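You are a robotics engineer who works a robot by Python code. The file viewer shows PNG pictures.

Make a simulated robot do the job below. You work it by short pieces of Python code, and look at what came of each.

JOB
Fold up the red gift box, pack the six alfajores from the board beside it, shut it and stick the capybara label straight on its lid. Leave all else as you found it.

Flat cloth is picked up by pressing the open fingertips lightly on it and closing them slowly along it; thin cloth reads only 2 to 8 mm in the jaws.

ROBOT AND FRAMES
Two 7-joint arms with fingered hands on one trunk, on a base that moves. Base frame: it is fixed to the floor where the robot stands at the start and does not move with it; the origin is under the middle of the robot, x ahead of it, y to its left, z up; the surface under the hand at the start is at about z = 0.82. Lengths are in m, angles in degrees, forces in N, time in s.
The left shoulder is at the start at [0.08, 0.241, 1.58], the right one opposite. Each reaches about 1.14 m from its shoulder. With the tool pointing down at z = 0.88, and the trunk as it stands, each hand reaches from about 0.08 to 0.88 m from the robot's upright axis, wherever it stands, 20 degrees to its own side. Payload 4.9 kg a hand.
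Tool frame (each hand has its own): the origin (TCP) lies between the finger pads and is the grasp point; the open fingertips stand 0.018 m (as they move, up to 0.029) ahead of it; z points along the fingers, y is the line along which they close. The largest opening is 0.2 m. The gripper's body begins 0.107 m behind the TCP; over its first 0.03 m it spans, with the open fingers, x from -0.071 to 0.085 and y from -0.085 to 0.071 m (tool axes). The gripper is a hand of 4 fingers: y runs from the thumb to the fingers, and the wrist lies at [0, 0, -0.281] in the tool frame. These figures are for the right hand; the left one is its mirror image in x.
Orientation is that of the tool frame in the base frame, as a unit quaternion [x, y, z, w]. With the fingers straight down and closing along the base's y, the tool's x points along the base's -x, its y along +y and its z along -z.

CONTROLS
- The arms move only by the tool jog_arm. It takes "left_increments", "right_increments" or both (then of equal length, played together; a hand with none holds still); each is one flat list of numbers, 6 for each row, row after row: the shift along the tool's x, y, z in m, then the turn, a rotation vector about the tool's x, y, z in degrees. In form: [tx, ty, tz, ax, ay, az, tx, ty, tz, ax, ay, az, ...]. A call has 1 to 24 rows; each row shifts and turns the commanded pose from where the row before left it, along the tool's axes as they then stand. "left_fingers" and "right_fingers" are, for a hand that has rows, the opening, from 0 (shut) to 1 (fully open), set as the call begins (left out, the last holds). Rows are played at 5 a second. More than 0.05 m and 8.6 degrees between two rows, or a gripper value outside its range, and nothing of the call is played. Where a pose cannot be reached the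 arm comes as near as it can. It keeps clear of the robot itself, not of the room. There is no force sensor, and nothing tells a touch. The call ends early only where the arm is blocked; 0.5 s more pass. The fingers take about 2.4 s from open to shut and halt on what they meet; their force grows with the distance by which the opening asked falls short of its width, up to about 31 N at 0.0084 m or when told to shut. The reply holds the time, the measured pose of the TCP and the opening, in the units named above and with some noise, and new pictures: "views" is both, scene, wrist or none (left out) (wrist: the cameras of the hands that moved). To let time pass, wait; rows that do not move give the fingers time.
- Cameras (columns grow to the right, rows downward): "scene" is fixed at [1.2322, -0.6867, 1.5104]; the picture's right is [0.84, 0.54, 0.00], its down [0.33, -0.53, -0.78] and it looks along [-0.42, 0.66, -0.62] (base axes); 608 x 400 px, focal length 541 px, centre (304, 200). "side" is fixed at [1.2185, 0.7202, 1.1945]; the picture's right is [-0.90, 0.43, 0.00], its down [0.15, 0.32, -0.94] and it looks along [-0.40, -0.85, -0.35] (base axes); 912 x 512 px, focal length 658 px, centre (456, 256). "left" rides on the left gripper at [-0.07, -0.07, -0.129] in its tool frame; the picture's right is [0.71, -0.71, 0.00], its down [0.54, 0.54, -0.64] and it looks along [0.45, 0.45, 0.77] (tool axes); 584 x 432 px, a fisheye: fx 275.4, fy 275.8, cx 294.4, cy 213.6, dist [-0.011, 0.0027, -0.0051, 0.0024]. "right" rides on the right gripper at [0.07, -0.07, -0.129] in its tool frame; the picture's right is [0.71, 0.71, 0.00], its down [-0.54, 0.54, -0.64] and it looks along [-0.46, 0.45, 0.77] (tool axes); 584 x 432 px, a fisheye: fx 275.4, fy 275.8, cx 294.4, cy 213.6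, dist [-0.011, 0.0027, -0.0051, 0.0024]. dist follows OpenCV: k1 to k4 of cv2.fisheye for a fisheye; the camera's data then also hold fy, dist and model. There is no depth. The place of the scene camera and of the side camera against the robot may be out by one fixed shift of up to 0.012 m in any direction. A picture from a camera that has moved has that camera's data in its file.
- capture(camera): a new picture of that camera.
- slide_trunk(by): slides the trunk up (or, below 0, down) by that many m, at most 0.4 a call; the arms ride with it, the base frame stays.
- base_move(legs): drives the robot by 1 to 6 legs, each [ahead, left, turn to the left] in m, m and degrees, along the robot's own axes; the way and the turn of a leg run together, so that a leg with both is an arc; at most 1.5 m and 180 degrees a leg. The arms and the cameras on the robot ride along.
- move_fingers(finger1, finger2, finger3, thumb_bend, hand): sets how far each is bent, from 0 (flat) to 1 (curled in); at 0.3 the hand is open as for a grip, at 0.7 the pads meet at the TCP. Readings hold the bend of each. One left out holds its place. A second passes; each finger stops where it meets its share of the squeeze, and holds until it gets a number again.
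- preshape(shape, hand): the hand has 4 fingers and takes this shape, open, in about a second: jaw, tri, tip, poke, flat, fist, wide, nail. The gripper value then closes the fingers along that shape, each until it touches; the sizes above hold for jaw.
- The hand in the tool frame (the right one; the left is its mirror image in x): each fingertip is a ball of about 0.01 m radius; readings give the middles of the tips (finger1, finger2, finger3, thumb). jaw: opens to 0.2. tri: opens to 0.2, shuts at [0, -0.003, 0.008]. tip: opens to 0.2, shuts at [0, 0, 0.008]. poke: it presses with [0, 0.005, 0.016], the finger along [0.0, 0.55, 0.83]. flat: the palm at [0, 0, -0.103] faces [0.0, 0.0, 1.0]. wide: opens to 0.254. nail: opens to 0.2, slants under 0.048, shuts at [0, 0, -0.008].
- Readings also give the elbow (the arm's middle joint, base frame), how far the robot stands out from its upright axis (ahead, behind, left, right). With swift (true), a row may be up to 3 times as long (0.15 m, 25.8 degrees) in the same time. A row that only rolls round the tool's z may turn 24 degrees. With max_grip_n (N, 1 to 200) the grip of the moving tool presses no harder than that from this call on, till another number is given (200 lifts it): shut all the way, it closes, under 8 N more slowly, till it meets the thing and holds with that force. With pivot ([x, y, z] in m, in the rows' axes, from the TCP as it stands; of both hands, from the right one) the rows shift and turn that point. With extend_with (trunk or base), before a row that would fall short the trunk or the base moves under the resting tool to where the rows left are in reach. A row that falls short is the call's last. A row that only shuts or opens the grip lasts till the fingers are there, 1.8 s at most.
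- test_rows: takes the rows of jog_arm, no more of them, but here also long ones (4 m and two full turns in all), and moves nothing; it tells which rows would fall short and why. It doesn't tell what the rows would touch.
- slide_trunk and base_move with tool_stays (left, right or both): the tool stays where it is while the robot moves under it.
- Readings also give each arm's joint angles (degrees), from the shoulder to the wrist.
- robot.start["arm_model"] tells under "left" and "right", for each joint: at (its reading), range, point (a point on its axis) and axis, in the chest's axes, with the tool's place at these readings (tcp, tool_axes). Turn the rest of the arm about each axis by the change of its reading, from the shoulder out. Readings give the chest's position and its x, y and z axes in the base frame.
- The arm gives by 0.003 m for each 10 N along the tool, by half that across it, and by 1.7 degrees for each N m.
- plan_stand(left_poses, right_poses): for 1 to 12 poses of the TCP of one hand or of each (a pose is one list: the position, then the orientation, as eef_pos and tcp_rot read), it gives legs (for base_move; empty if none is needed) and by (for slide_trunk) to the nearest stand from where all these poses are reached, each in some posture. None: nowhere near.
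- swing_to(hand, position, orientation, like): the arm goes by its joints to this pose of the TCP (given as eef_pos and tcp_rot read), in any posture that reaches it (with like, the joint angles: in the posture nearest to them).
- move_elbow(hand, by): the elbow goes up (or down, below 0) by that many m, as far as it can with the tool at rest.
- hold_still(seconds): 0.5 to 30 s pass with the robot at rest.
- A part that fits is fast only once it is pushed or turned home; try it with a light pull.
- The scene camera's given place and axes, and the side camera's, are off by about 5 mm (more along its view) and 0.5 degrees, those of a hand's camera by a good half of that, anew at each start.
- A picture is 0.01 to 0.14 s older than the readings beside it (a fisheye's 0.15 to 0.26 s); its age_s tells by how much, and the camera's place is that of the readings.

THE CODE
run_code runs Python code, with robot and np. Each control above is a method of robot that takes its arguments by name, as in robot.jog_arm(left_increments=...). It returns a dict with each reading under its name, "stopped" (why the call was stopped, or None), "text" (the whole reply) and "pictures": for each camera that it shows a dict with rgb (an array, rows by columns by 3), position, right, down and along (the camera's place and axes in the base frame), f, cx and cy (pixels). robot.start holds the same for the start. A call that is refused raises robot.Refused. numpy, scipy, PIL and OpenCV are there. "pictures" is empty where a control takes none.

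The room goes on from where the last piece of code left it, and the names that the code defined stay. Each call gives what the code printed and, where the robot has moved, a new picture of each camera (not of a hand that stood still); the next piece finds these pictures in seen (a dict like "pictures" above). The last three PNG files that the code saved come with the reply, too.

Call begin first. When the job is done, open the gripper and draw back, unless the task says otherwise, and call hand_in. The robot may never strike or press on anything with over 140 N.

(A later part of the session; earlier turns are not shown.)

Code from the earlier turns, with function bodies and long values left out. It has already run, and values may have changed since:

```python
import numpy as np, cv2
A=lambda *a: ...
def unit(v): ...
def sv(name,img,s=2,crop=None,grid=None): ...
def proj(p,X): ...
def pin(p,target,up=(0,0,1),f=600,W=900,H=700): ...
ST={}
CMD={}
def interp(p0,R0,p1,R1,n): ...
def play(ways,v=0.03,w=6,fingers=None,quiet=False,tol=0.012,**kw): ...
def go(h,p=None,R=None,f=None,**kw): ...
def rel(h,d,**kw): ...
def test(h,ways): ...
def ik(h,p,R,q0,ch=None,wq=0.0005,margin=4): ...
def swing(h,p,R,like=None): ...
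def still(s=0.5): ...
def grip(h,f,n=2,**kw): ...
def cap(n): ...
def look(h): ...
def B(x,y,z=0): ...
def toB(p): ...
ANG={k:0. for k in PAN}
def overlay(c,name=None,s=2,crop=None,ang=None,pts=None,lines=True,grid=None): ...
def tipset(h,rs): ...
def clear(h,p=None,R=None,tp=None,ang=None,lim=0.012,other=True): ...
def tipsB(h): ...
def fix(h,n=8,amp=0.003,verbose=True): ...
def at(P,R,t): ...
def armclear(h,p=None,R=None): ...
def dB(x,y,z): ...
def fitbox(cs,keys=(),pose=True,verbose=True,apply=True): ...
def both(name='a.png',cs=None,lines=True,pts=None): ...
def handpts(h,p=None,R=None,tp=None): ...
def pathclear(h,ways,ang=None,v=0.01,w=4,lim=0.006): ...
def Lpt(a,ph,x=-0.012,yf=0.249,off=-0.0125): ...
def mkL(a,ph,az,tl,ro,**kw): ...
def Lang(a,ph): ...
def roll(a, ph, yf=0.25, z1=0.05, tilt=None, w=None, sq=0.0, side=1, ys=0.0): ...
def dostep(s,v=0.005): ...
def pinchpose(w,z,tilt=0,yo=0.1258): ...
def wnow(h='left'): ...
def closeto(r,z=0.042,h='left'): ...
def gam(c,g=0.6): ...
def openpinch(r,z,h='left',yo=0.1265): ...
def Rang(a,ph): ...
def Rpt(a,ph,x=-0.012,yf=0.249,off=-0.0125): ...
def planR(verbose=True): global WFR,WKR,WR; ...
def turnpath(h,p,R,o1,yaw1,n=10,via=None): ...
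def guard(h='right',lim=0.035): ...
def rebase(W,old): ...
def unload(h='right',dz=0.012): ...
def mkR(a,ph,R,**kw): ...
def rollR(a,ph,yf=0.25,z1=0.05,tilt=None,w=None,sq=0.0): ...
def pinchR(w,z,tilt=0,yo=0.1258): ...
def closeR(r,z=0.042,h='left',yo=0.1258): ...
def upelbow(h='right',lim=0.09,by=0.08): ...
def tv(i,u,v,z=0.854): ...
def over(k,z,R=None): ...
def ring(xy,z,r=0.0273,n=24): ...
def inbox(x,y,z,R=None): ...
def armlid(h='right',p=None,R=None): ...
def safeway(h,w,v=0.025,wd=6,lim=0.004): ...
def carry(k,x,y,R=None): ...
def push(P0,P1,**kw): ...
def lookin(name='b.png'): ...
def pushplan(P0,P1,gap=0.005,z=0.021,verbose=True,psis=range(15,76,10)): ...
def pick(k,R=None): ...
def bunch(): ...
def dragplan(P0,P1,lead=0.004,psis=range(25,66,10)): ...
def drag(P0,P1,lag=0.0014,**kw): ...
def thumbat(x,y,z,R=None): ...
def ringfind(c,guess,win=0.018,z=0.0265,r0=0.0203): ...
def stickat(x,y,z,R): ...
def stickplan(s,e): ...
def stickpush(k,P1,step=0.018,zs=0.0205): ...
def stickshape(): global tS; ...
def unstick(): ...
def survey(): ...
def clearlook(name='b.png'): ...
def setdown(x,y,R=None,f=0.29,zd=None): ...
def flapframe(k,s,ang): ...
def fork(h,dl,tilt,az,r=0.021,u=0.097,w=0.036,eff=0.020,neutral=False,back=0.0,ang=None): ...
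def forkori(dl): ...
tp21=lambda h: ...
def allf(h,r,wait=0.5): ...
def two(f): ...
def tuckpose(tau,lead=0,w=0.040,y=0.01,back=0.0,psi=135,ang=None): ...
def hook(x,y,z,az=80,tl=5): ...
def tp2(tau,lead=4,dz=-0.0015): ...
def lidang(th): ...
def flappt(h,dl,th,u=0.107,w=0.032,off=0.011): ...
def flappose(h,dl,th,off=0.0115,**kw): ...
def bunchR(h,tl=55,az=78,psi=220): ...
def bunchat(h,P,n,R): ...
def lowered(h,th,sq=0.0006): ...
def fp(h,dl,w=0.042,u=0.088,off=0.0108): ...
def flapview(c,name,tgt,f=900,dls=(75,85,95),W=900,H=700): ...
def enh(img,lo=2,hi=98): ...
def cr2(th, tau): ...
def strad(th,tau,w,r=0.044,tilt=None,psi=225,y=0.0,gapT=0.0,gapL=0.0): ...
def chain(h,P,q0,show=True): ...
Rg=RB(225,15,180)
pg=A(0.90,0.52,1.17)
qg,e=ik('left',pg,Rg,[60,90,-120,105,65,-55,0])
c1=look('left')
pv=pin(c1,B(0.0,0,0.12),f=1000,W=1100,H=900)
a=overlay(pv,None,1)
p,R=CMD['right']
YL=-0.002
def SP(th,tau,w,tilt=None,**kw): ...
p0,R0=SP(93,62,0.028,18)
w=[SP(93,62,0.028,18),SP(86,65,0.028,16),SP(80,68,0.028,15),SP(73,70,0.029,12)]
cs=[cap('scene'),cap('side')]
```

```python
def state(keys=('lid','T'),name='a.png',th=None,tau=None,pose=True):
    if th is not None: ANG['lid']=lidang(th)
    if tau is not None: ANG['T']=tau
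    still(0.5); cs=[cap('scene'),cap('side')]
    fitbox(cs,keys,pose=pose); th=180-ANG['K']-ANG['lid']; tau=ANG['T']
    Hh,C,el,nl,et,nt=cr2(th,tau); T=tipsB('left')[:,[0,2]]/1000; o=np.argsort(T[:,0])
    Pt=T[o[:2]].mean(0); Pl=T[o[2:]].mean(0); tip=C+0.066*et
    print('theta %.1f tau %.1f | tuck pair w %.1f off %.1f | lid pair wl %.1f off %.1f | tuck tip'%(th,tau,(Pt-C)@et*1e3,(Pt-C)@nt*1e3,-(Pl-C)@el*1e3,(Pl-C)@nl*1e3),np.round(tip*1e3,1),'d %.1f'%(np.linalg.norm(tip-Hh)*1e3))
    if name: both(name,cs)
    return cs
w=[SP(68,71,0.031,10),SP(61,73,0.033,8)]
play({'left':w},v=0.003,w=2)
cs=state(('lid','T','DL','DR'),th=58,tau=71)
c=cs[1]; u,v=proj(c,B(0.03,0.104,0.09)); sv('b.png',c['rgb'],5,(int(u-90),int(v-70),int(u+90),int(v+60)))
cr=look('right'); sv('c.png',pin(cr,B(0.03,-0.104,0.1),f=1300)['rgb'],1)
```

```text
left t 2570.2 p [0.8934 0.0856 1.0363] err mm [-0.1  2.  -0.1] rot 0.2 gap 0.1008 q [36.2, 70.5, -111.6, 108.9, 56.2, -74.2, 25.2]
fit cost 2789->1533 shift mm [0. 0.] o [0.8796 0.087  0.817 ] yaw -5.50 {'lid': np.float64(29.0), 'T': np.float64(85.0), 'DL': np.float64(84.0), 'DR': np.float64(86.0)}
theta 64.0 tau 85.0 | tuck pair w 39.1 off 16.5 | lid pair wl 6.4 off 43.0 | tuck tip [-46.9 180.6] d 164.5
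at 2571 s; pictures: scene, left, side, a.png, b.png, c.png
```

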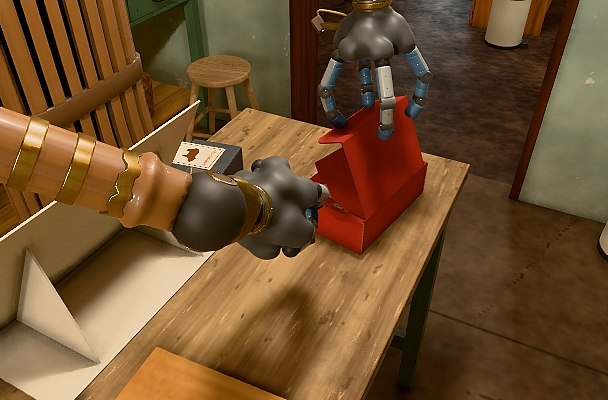

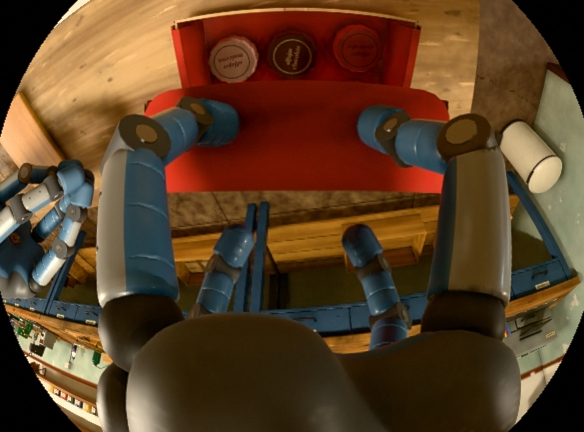

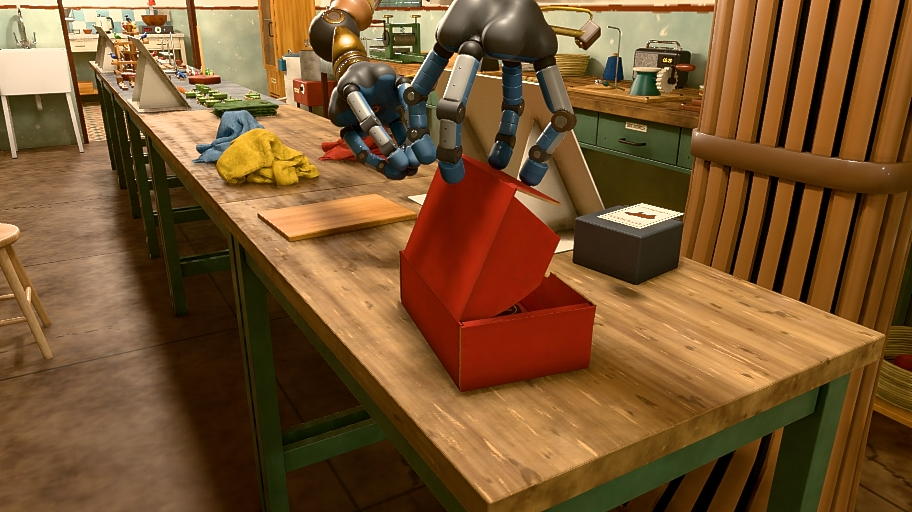

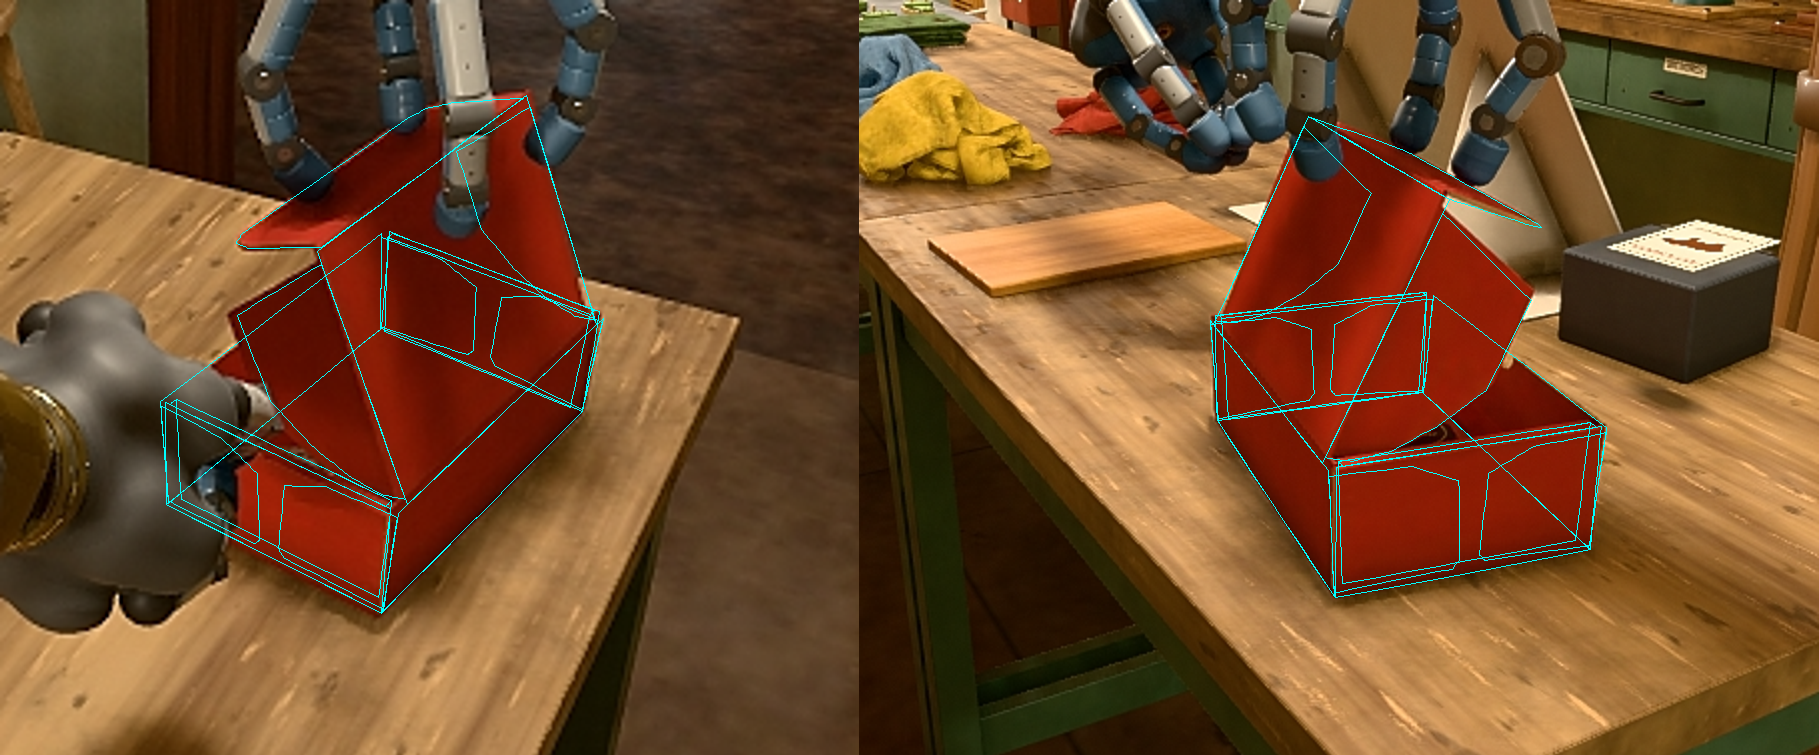

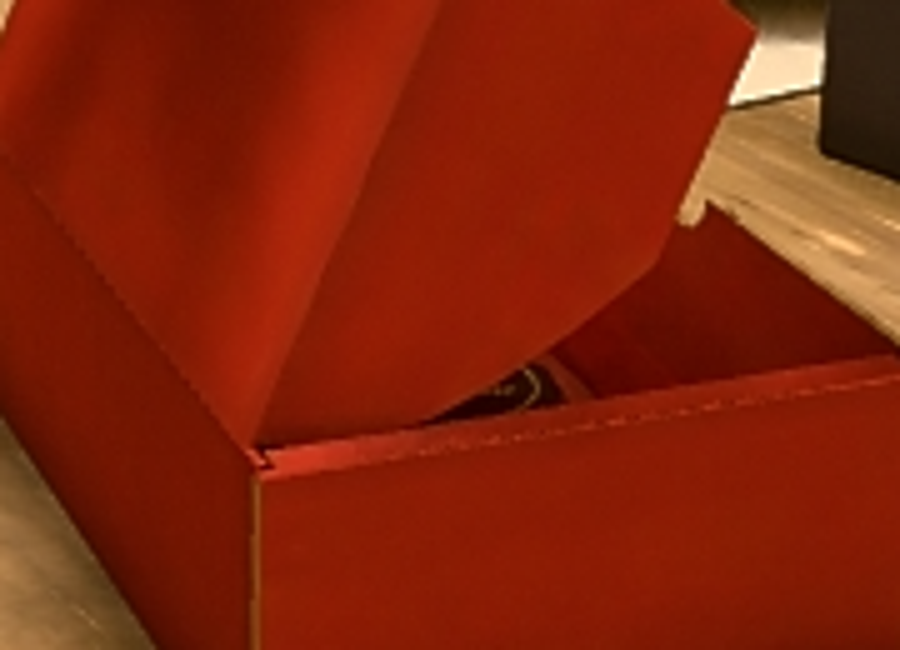

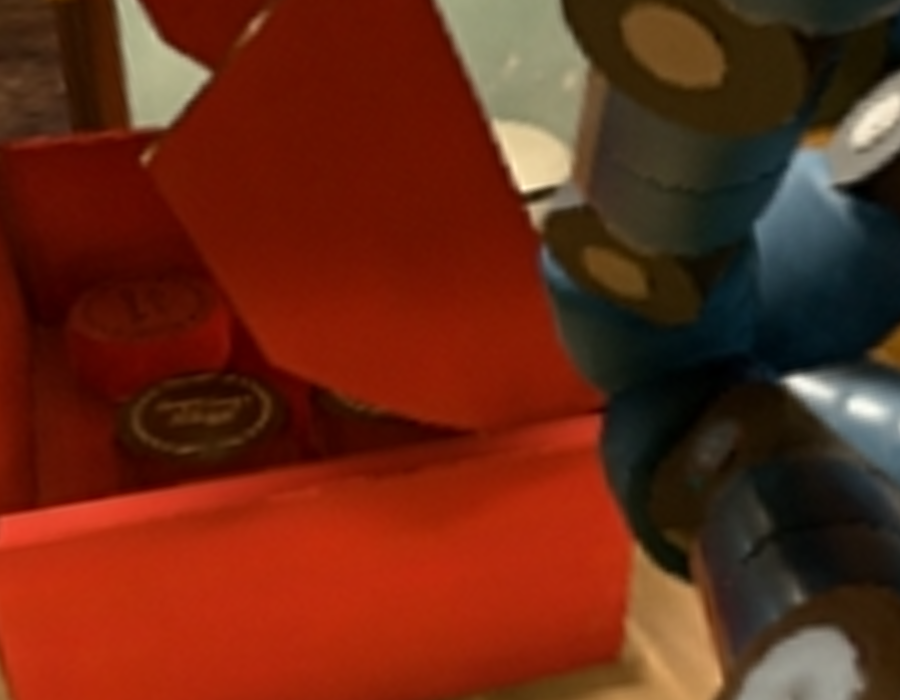

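```python
w=[SP(68,71,0.031,10),SP(73,70,0.029,12),SP(80,68,0.028,15),SP(86,65,0.028,16),SP(93,62,0.028,18)]
play({'left':w},v=0.005,w=2,quiet=True); rel('left',(0,0,0.025),v=0.01)
ANG.update(DL=80,DR=80)
cs=state(('lid','T','DL','DR'),th=87,tau=63)
```

```text
left t 2577.1 p [0.985  0.0766 1.1063] err mm [0.1 1.7 0.2] rot 0.2 gap 0.0988 q [33.6, 74.6, -105.5, 106.3, 53.5, -73.0, 24.4]
fit cost 3711->1554 shift mm [0. 0.] o [0.8796 0.087  0.817 ] yaw -5.65 {'lid': np.float64(12.5), 'T': np.float64(62.5), 'DL': np.float64(79.5), 'DR': np.float64(82.5)}
theta 80.5 tau 62.5 | tuck pair w 1.9 off 53.0 | lid pair wl -61.2 off 105.7 | tuck tip [ -8.4 237.3] d 185.0
at 2578 s; pictures: scene, left, side, a.png
```

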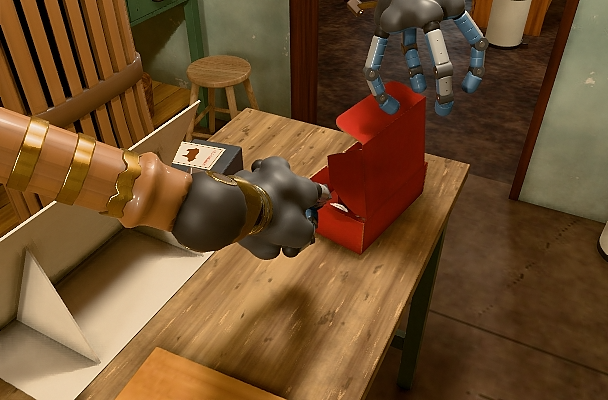

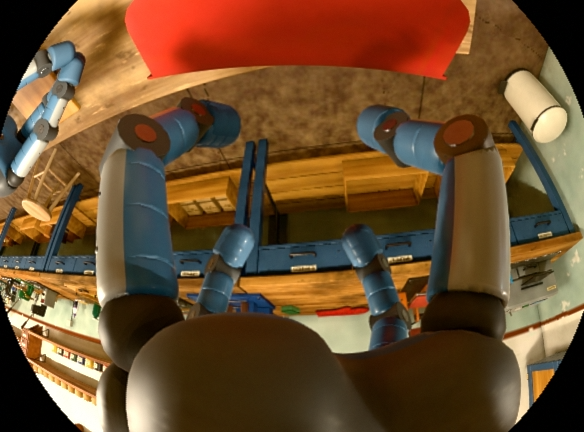

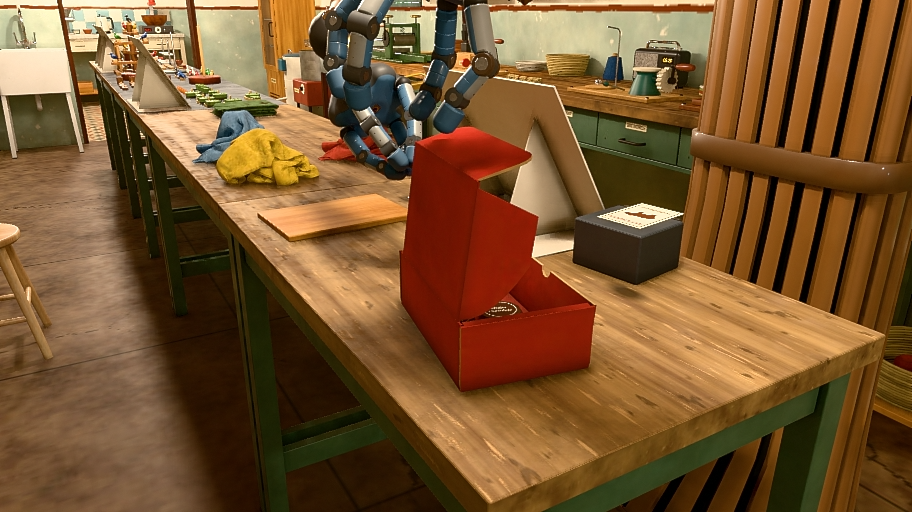

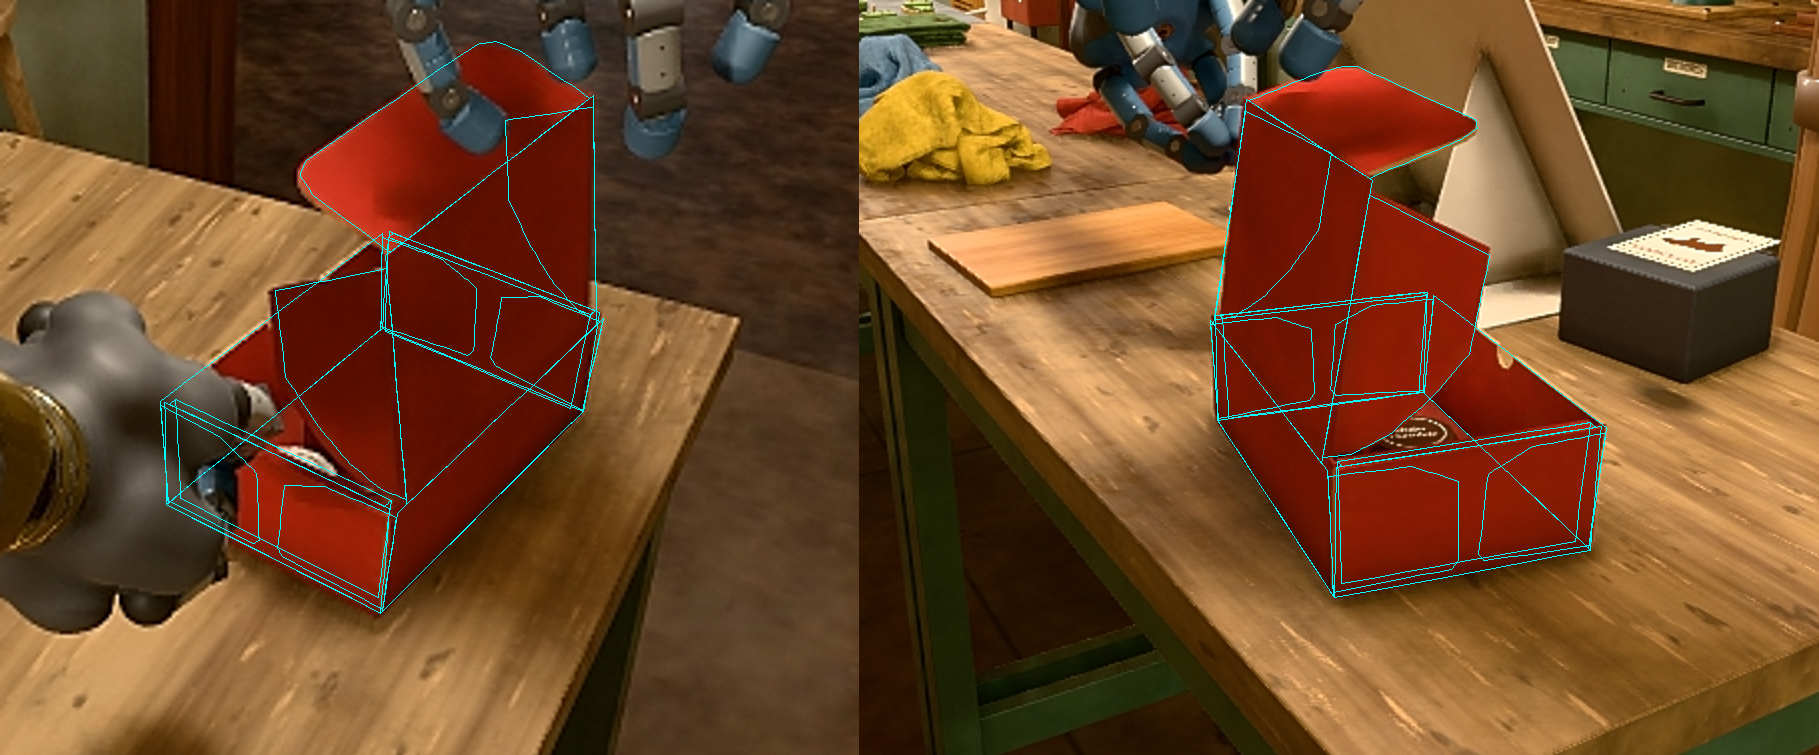

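```python
def corner(th,tau,wt=0.022,uf=0.098,wf=0.036,yf=0.113,r=0.07,off=0.0150,wd=(-0.25,0.68,0.70),back=0.0):
    Hh,C,el,nl,et,nt=cr2(th,tau); L=r*np.sqrt(2)
    Pt=C+wt*et+off*nt; Pf=Hh+uf*el-wf*nl
    dy=np.sqrt(L*L-np.sum((Pf-Pt)**2)); Pt3=B(Pt[0],yf-dy,Pt[1]); Pf3=B(Pf[0],yf,Pf[1])
    d=unit(Pf3-Pt3); z=-dB(*wd); z=unit(z-(z@d)*d); e=np.cross(z,d)
    dt=A(1,-1,0)/np.sqrt(2); zt=A(0,0,1.); Rm=np.array([d,e,z]).T@np.array([dt,np.cross(zt,dt),zt])
    return at(Pf3,Rm,A(0,-r,0.008))-back*z,Rm
TP7=tipset('left',[0.07]*4)
CS=[(80.5,63),(74,66),(68,69),(62,70),(56,70),(50,70),(44,70)]
for th,tau in CS:
    p,R=corner(th,tau); an={'lid':lidang(th),'T':tau,'DL':94,'DR':94}
    T=np.array([toB(p+R@t) for t in TP7])*1000
    (pr,Rr),_=flappose('right',95,th,u=0.098,w=0.038)
    print(th,np.round(T[[0,3]]).tolist(),clear('left',p,R,TP7,an,other=handpts('right',pr,Rr)),'| R',clear('right',pr,Rr,None,an,other=False),armclear('right',pr,Rr)['card'])
P=[corner(80.5,63,back=0.06)]+[corner(*c) for c in CS]
way=interp(*CMD['left'],CMD['left'][0]+A(0,0.03,0.03),CMD['left'][1],2); way+=interp(*way[-1],*P[0],8)
qs=chain('left',way,ST['left_joint angles'],False); print([np.round(q).tolist() for q in qs[1::2]]); chain('left',P,qs[-1]);
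```

```text
80.5 [[38.0, 47.0, 238.0], [27.0, 113.0, 165.0]] {'DL': (-0.0, 51), 'T': (3.5, 12)} | R {'lid': (11.6, 22), 'DR': (0.6, 25)} 0.135
74 [[19.0, 46.0, 231.0], [17.0, 113.0, 158.0]] {'DL': (-0.0, 51), 'T': (3.5, 12)} | R {'lid': (10.7, 22), 'DR': (0.6, 25)} 0.126
68 [[2.0, 45.0, 223.0], [8.0, 113.0, 151.0]] {'DL': (-0.0, 51), 'T': (3.5, 12)} | R {'lid': (10.0, 22), 'DR': (0.6, 25)} 0.116
62 [[-14.0, 45.0, 214.0], [1.0, 113.0, 144.0]] {'DL': (-0.0, 51), 'T': (3.5, 12)} | R {'lid': (9.4, 22), 'DR': (0.6, 25)} 0.107
56 [[-28.0, 45.0, 203.0], [-6.0, 113.0, 135.0]] {'DL': (-0.0, 51), 'T': (3.5, 12)} | R {'lid': (9.1, 22), 'DR': (0.6, 25)} 0.098
50 [[-41.0, 45.0, 192.0], [-12.0, 113.0, 126.0]] {'DL': (-0.0, 51), 'T': (3.5, 12)} | R {'lid': (8.9, 22), 'DR': (0.6, 25)} 0.088
44 [[-52.0, 45.0, 178.0], [-17.0, 113.0, 116.0]] {'DL': (-0.0, 51), 'T': (3.5, 12)} | R {'lid': (8.9, 22), 'DR': (0.6, 25)} 0.079
[[37.0, 77.0, -104.0, 108.0, 56.0, -73.0, 22.0], [47.0, 73.0, -104.0, 107.0, 62.0, -64.0, 13.0], [55.0, 68.0, -103.0, 104.0, 73.0, -56.0, 0.0], [62.0, 62.0, -102.0, 98.0, 86.0, -55.0, -16.0], [67.0, 55.0, -98.0, 89.0, 99.0, -59.0, -31.0]]
    [67.0, 55.0, -98.0, 89.0, 99.0, -59.0, -31.0] e 0.0000 marg 40 [0.51 0.54 1.33]
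    [62.0, 52.0, -99.0, 86.0, 97.0, -55.0, -31.0] e 0.0000 marg 45 [0.54 0.52 1.31]
    [64.0, 51.0, -100.0, 87.0, 97.0, -55.0, -37.0] e 0.0000 marg 43 [0.52 0.52 1.3 ]
    [66.0, 50.0, -101.0, 89.0, 96.0, -55.0, -42.0] e 0.0000 marg 41 [0.51 0.52 1.3 ]
    [67.0, 49.0, -102.0, 90.0, 96.0, -56.0, -47.0] e 0.0000 marg 40 [0.5  0.52 1.29]
    [69.0, 49.0, -104.0, 90.0, 95.0, -56.0, -52.0] e 0.0000 marg 38 [0.49 0.52 1.29]
    [70.0, 48.0, -105.0, 91.0, 94.0, -55.0, -56.0] e 0.0000 marg 37 [0.49 0.52 1.28]
    [71.0, 48.0, -106.0, 91.0, 93.0, -55.0, -61.0] e 0.0000 marg 36 [0.48 0.52 1.28]
at 2578 s; pictures: none, as the robot has not moved
```

```python
P0=corner(80.5,63,back=0.06)
w=[(CMD['left'][0]+A(0,0.03,0.03),CMD['left'][1]),(P0[0]+A(0,0,0.02),P0[1]),P0]
test('left',w); print(pathclear('left',w))
play({'left':w},v=0.02,fingers={'left':0.6})
def RP(th,dl=96,out=0.0,u=0.098,w=0.038):
    (p,R),_=flappose('right',dl,th,u=u,w=w); return p+dB(0,-0.002-out,0),R
go('right',*RP(80.5,out=0.03),v=0.015); guard()
go('left',*corner(80.5,63,back=0.03),v=0.015)
fix('left'); fix('right')
play({'left':[corner(80.5,63,back=0.004),corner(77,65),corner(74,66)],'right':[RP(80.5,out=0.003),RP(77),RP(74)]},v=0.004,w=2)
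ANG.update(DL=95,DR=95)
cs=state(('lid','T'),th=74,tau=66)
print(tipsB('left'),tipsB('right'))
```

```text
every row is in reach
left fingertips at the last pose, as now bent (base frame): [[0.918, 0.181, 1.09], [1.0, 0.195, 1.097], [0.997, 0.252, 1.035], [0.914, 0.237, 1.027]]
{}
left t 2581.3 p [0.9551 0.2237 1.0684] err mm [-0.7  2.7  0.5] rot 0.2 gap 0.1194 q [67.4, 57.0, -100.7, 91.1, 101.0, -56.5, -30.9]
right t 2583.1 p [ 0.8865 -0.0712  0.9786] err mm [-1.9 -0.7 -1.7] rot 0.3 gap 0.0004 q [58.3, 64.3, -125.2, 90.0, 131.9, -35.2, -44.2]
left t 2583.9 p [0.9607 0.2005 1.0482] err mm [-0.6  1.2  0.3] rot 0.1 gap 0.1194 q [65.2, 55.2, -100.9, 89.5, 99.4, -55.0, -30.7]
fix left [0.4 1.5 0.5] [-0.02  0.04  0.11] sd [0.5 0.5 0.3] [0.13 0.1  0.09]
fix right [-2.3 -0.4 -1.1] [-0.01  0.04  0.1 ] sd [0.6 0.7 0.8] [0.13 0.21 0.09]
left t 2605.7 p [0.9523 0.1772 1.0251] err mm [0.1 1.9 0.5] rot 0.2 gap 0.1199 q [64.6, 52.5, -102.2, 88.8, 97.8, -53.4, -36.7]
right t 2605.7 p [ 0.8821 -0.0407  0.9743] err mm [ 0.6 -1.1  0.8] rot 0.2 gap 0.0004 q [55.2, 63.5, -125.5, 90.1, 131.0, -31.8, -42.1]
fit cost 1560->1332 shift mm [0. 0.] o [0.8796 0.087  0.817 ] yaw -5.65 {'lid': np.float64(21.0), 'T': np.float64(59.0)}
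theta 72.0 tau 59.0 | tuck pair w 11.4 off -18.8 | lid pair wl 26.0 off 75.7 | tuck tip [-30.8 226.7] d 187.7
[[ 19.7648  47.893  232.7453]
 [114.158   67.7357 246.6293]
 [112.7894 134.6702 174.2801]
 [ 16.5806 114.9326 159.2905]] [[   7.8165 -114.8948  158.0239]
 [  20.0321 -115.9975  158.0907]
 [  21.0229 -122.1029  146.1898]
 [   8.6883 -123.8967  149.4299]]
at 2606 s; pictures: scene, right, left, side, a.png
```

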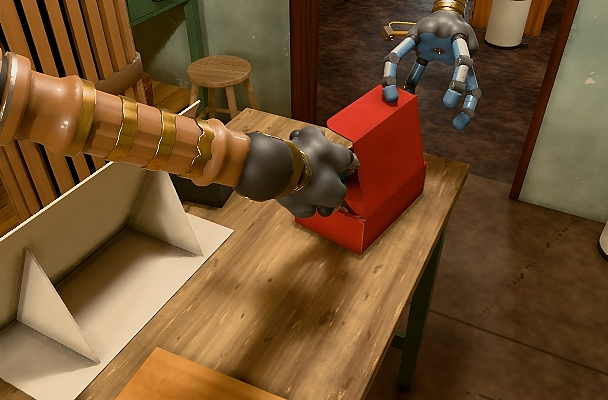

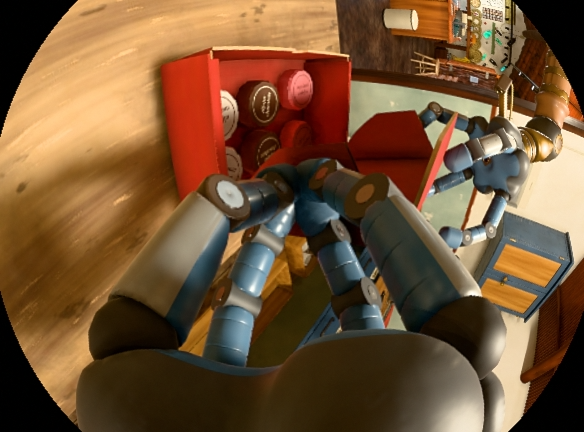

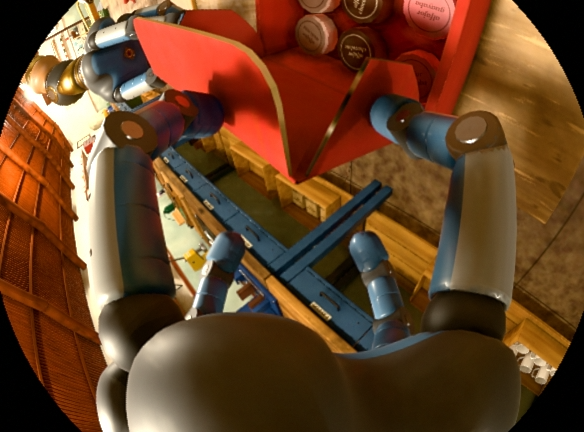

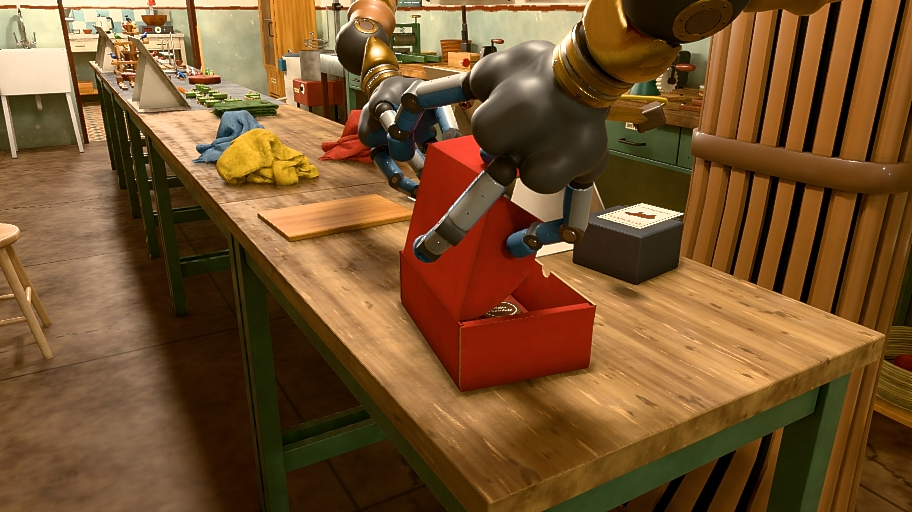

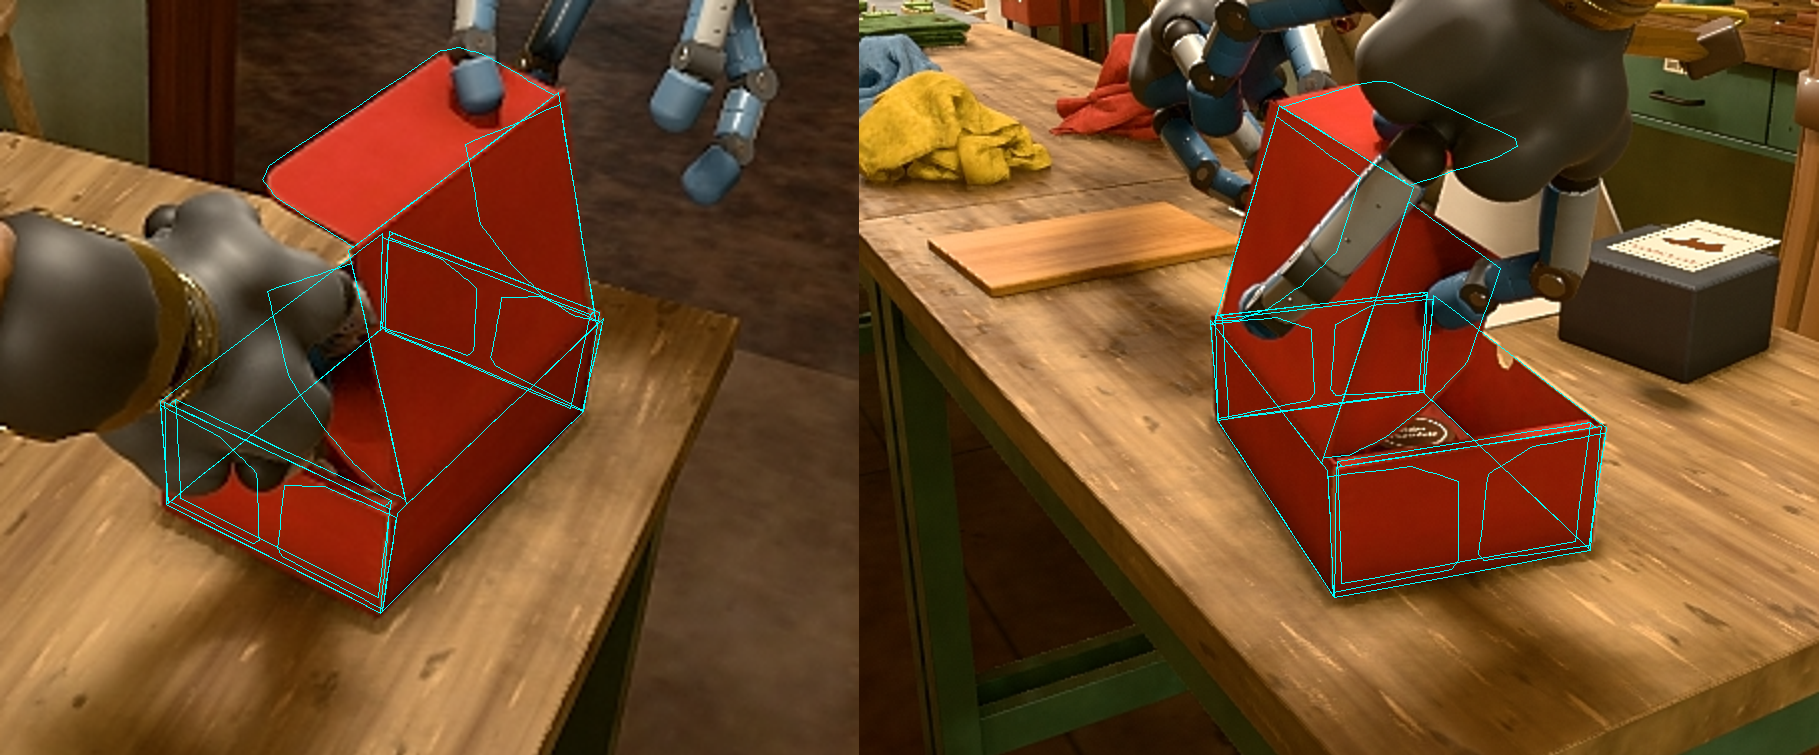

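```python
ANG.update(T=64,lid=lidang(73))
cl=look('left'); a=flapview(cl,None,B(0.02,0.09,0.15),f=700,dls=(85,95,105),W=800,H=800)
play({'left':[corner(68,68),corner(62,69),corner(57,69)],'right':[RP(68),RP(62),RP(57)]},v=0.003,w=2)
cs=state(('lid','T'),th=57,tau=68)
cl=look('left'); b=flapview(cl,None,B(0.0,0.09,0.13),f=700,dls=(85,95,105),W=800,H=800)
sv('b.png',np.hstack([np.array(a),np.array(b)]),1)
```

```text
left t 2610.2 p [0.9175 0.1693 1.0073] err mm [-0.4 -0.8 -1.2] rot 0.2 gap 0.1199 q [68.8, 50.7, -105.5, 91.2, 97.3, -53.6, -50.9]
right t 2610.2 p [ 0.8611 -0.0385  0.9514] err mm [ 1.1 -1.1  0.4] rot 0.2 gap 0.0004 q [56.3, 61.6, -127.4, 90.1, 130.0, -30.5, -43.4]
fit cost 1226->1134 shift mm [0. 0.] o [0.8796 0.087  0.817 ] yaw -5.50 {'lid': np.float64(38.0), 'T': np.float64(65.0)}
theta 55.0 tau 65.0 | tuck pair w 14.3 off -20.4 | lid pair wl 41.9 off 72.7 | tuck tip [-69.9 181.2] d 182.9
at 2611 s; pictures: scene, right, left, side, a.png, b.png
```

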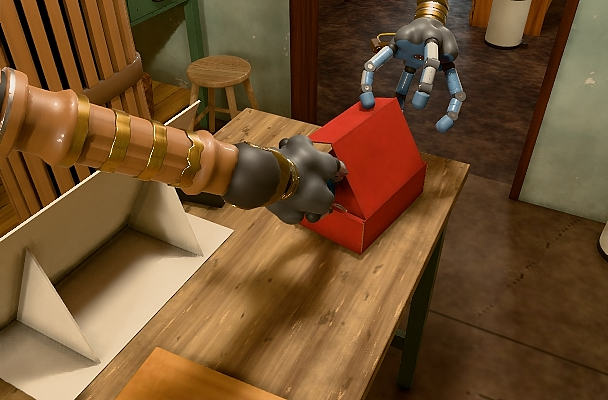

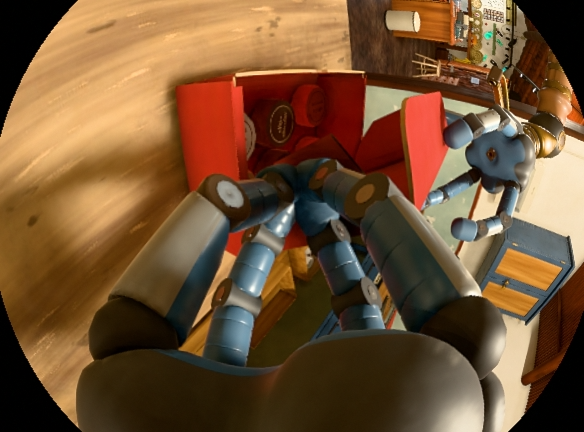

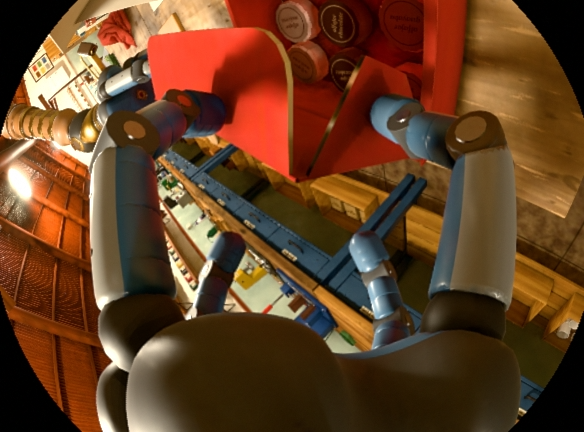

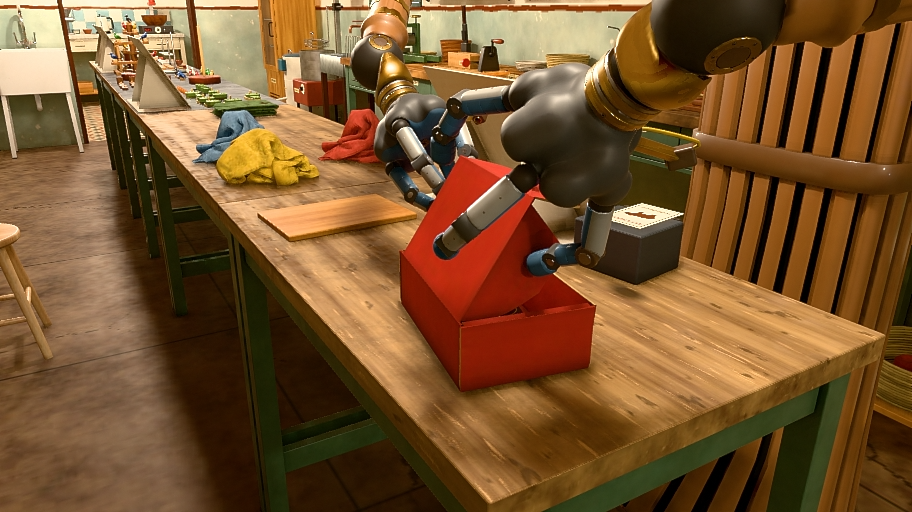

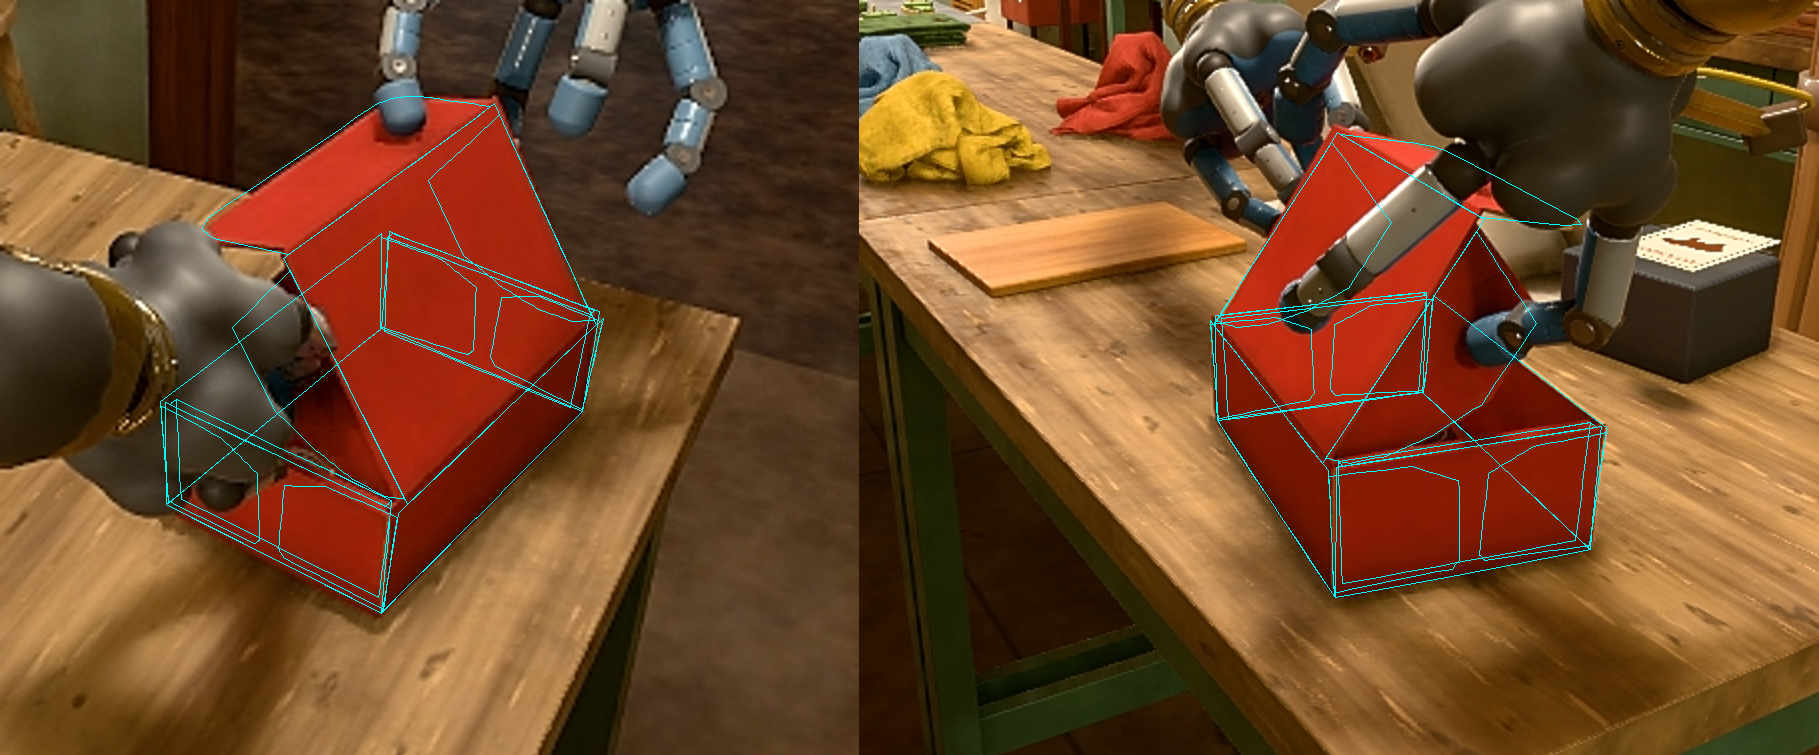

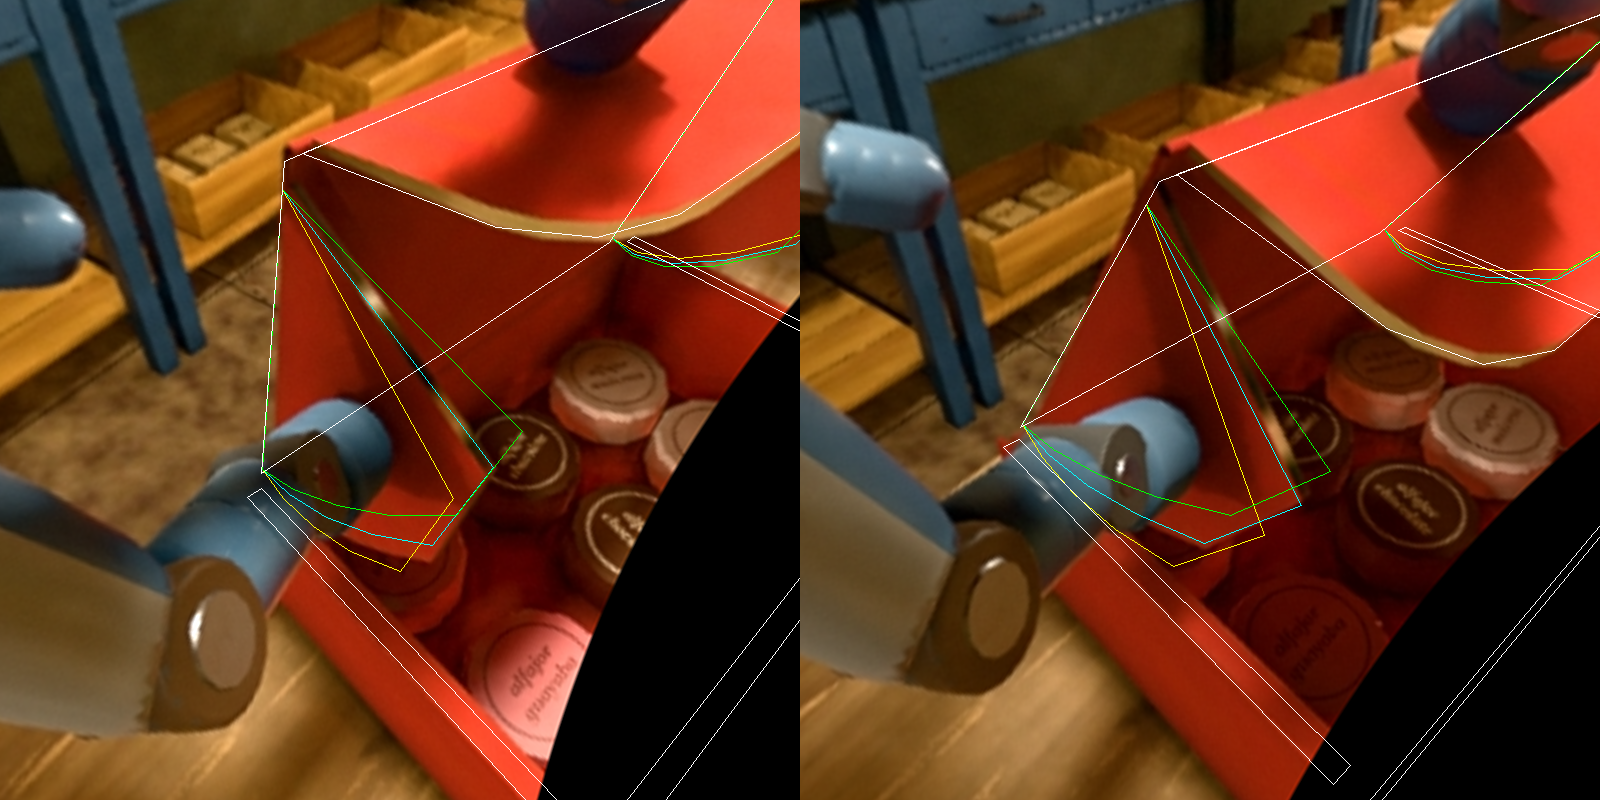

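```python
for th in (46,41):
    an={'lid':lidang(th),'T':69,'DL':95,'DR':95}
    print(th,clear('right',*RP(th,w=0.034),None,an,other=False),armclear('right',*RP(th,w=0.034))['card'],clear('left',*corner(th,69),TP7,an,other=False))
play({'left':[corner(51,69),corner(46,69),corner(41,69)],'right':[RP(51),RP(46,w=0.036),RP(41,w=0.034)]},v=0.003,w=2)
cs=state(('lid','T'),th=40,tau=68)
cl=look('left'); b=flapview(cl,None,B(-0.01,0.09,0.11),f=700,dls=(85,95,105),W=800,H=800)
cr=look('right'); a=flapview(cr,None,B(-0.01,-0.09,0.11),f=700,dls=(85,95,105),W=800,H=800)
sv('b.png',np.hstack([np.array(b),np.array(a)]),1)
```

```text
46 {'lid': (8.0, 22), 'DR': (2.7, 25)} 0.085 {'DL': (0.6, 51), 'T': (3.5, 12)}
41 {'lid': (8.1, 22), 'DR': (2.7, 25)} 0.078 {'DL': (0.6, 51), 'T': (3.5, 12)}
left t 2614.3 p [0.8922 0.1648 0.9858] err mm [ 1.  -0.5  0.6] rot 0.4 gap 0.1202 q [71.7, 49.1, -108.6, 92.8, 93.9, -53.2, -61.8]
right t 2614.3 p [ 0.8495 -0.0371  0.9289] err mm [-0.1 -0.4  1. ] rot 0.3 gap 0.0004 q [57.0, 58.8, -128.0, 88.2, 128.7, -30.7, -44.9]
fit cost 1020->994 shift mm [0. 0.] o [0.8796 0.087  0.817 ] yaw -5.50 {'lid': np.float64(51.0), 'T': np.float64(71.0)}
theta 42.0 tau 71.0 | tuck pair w 20.3 off -21.0 | lid pair wl 50.8 off 64.2 | tuck tip [-87.2 138.9] d 177.8
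at 2616 s; pictures: scene, right, left, side, a.png, b.png
```

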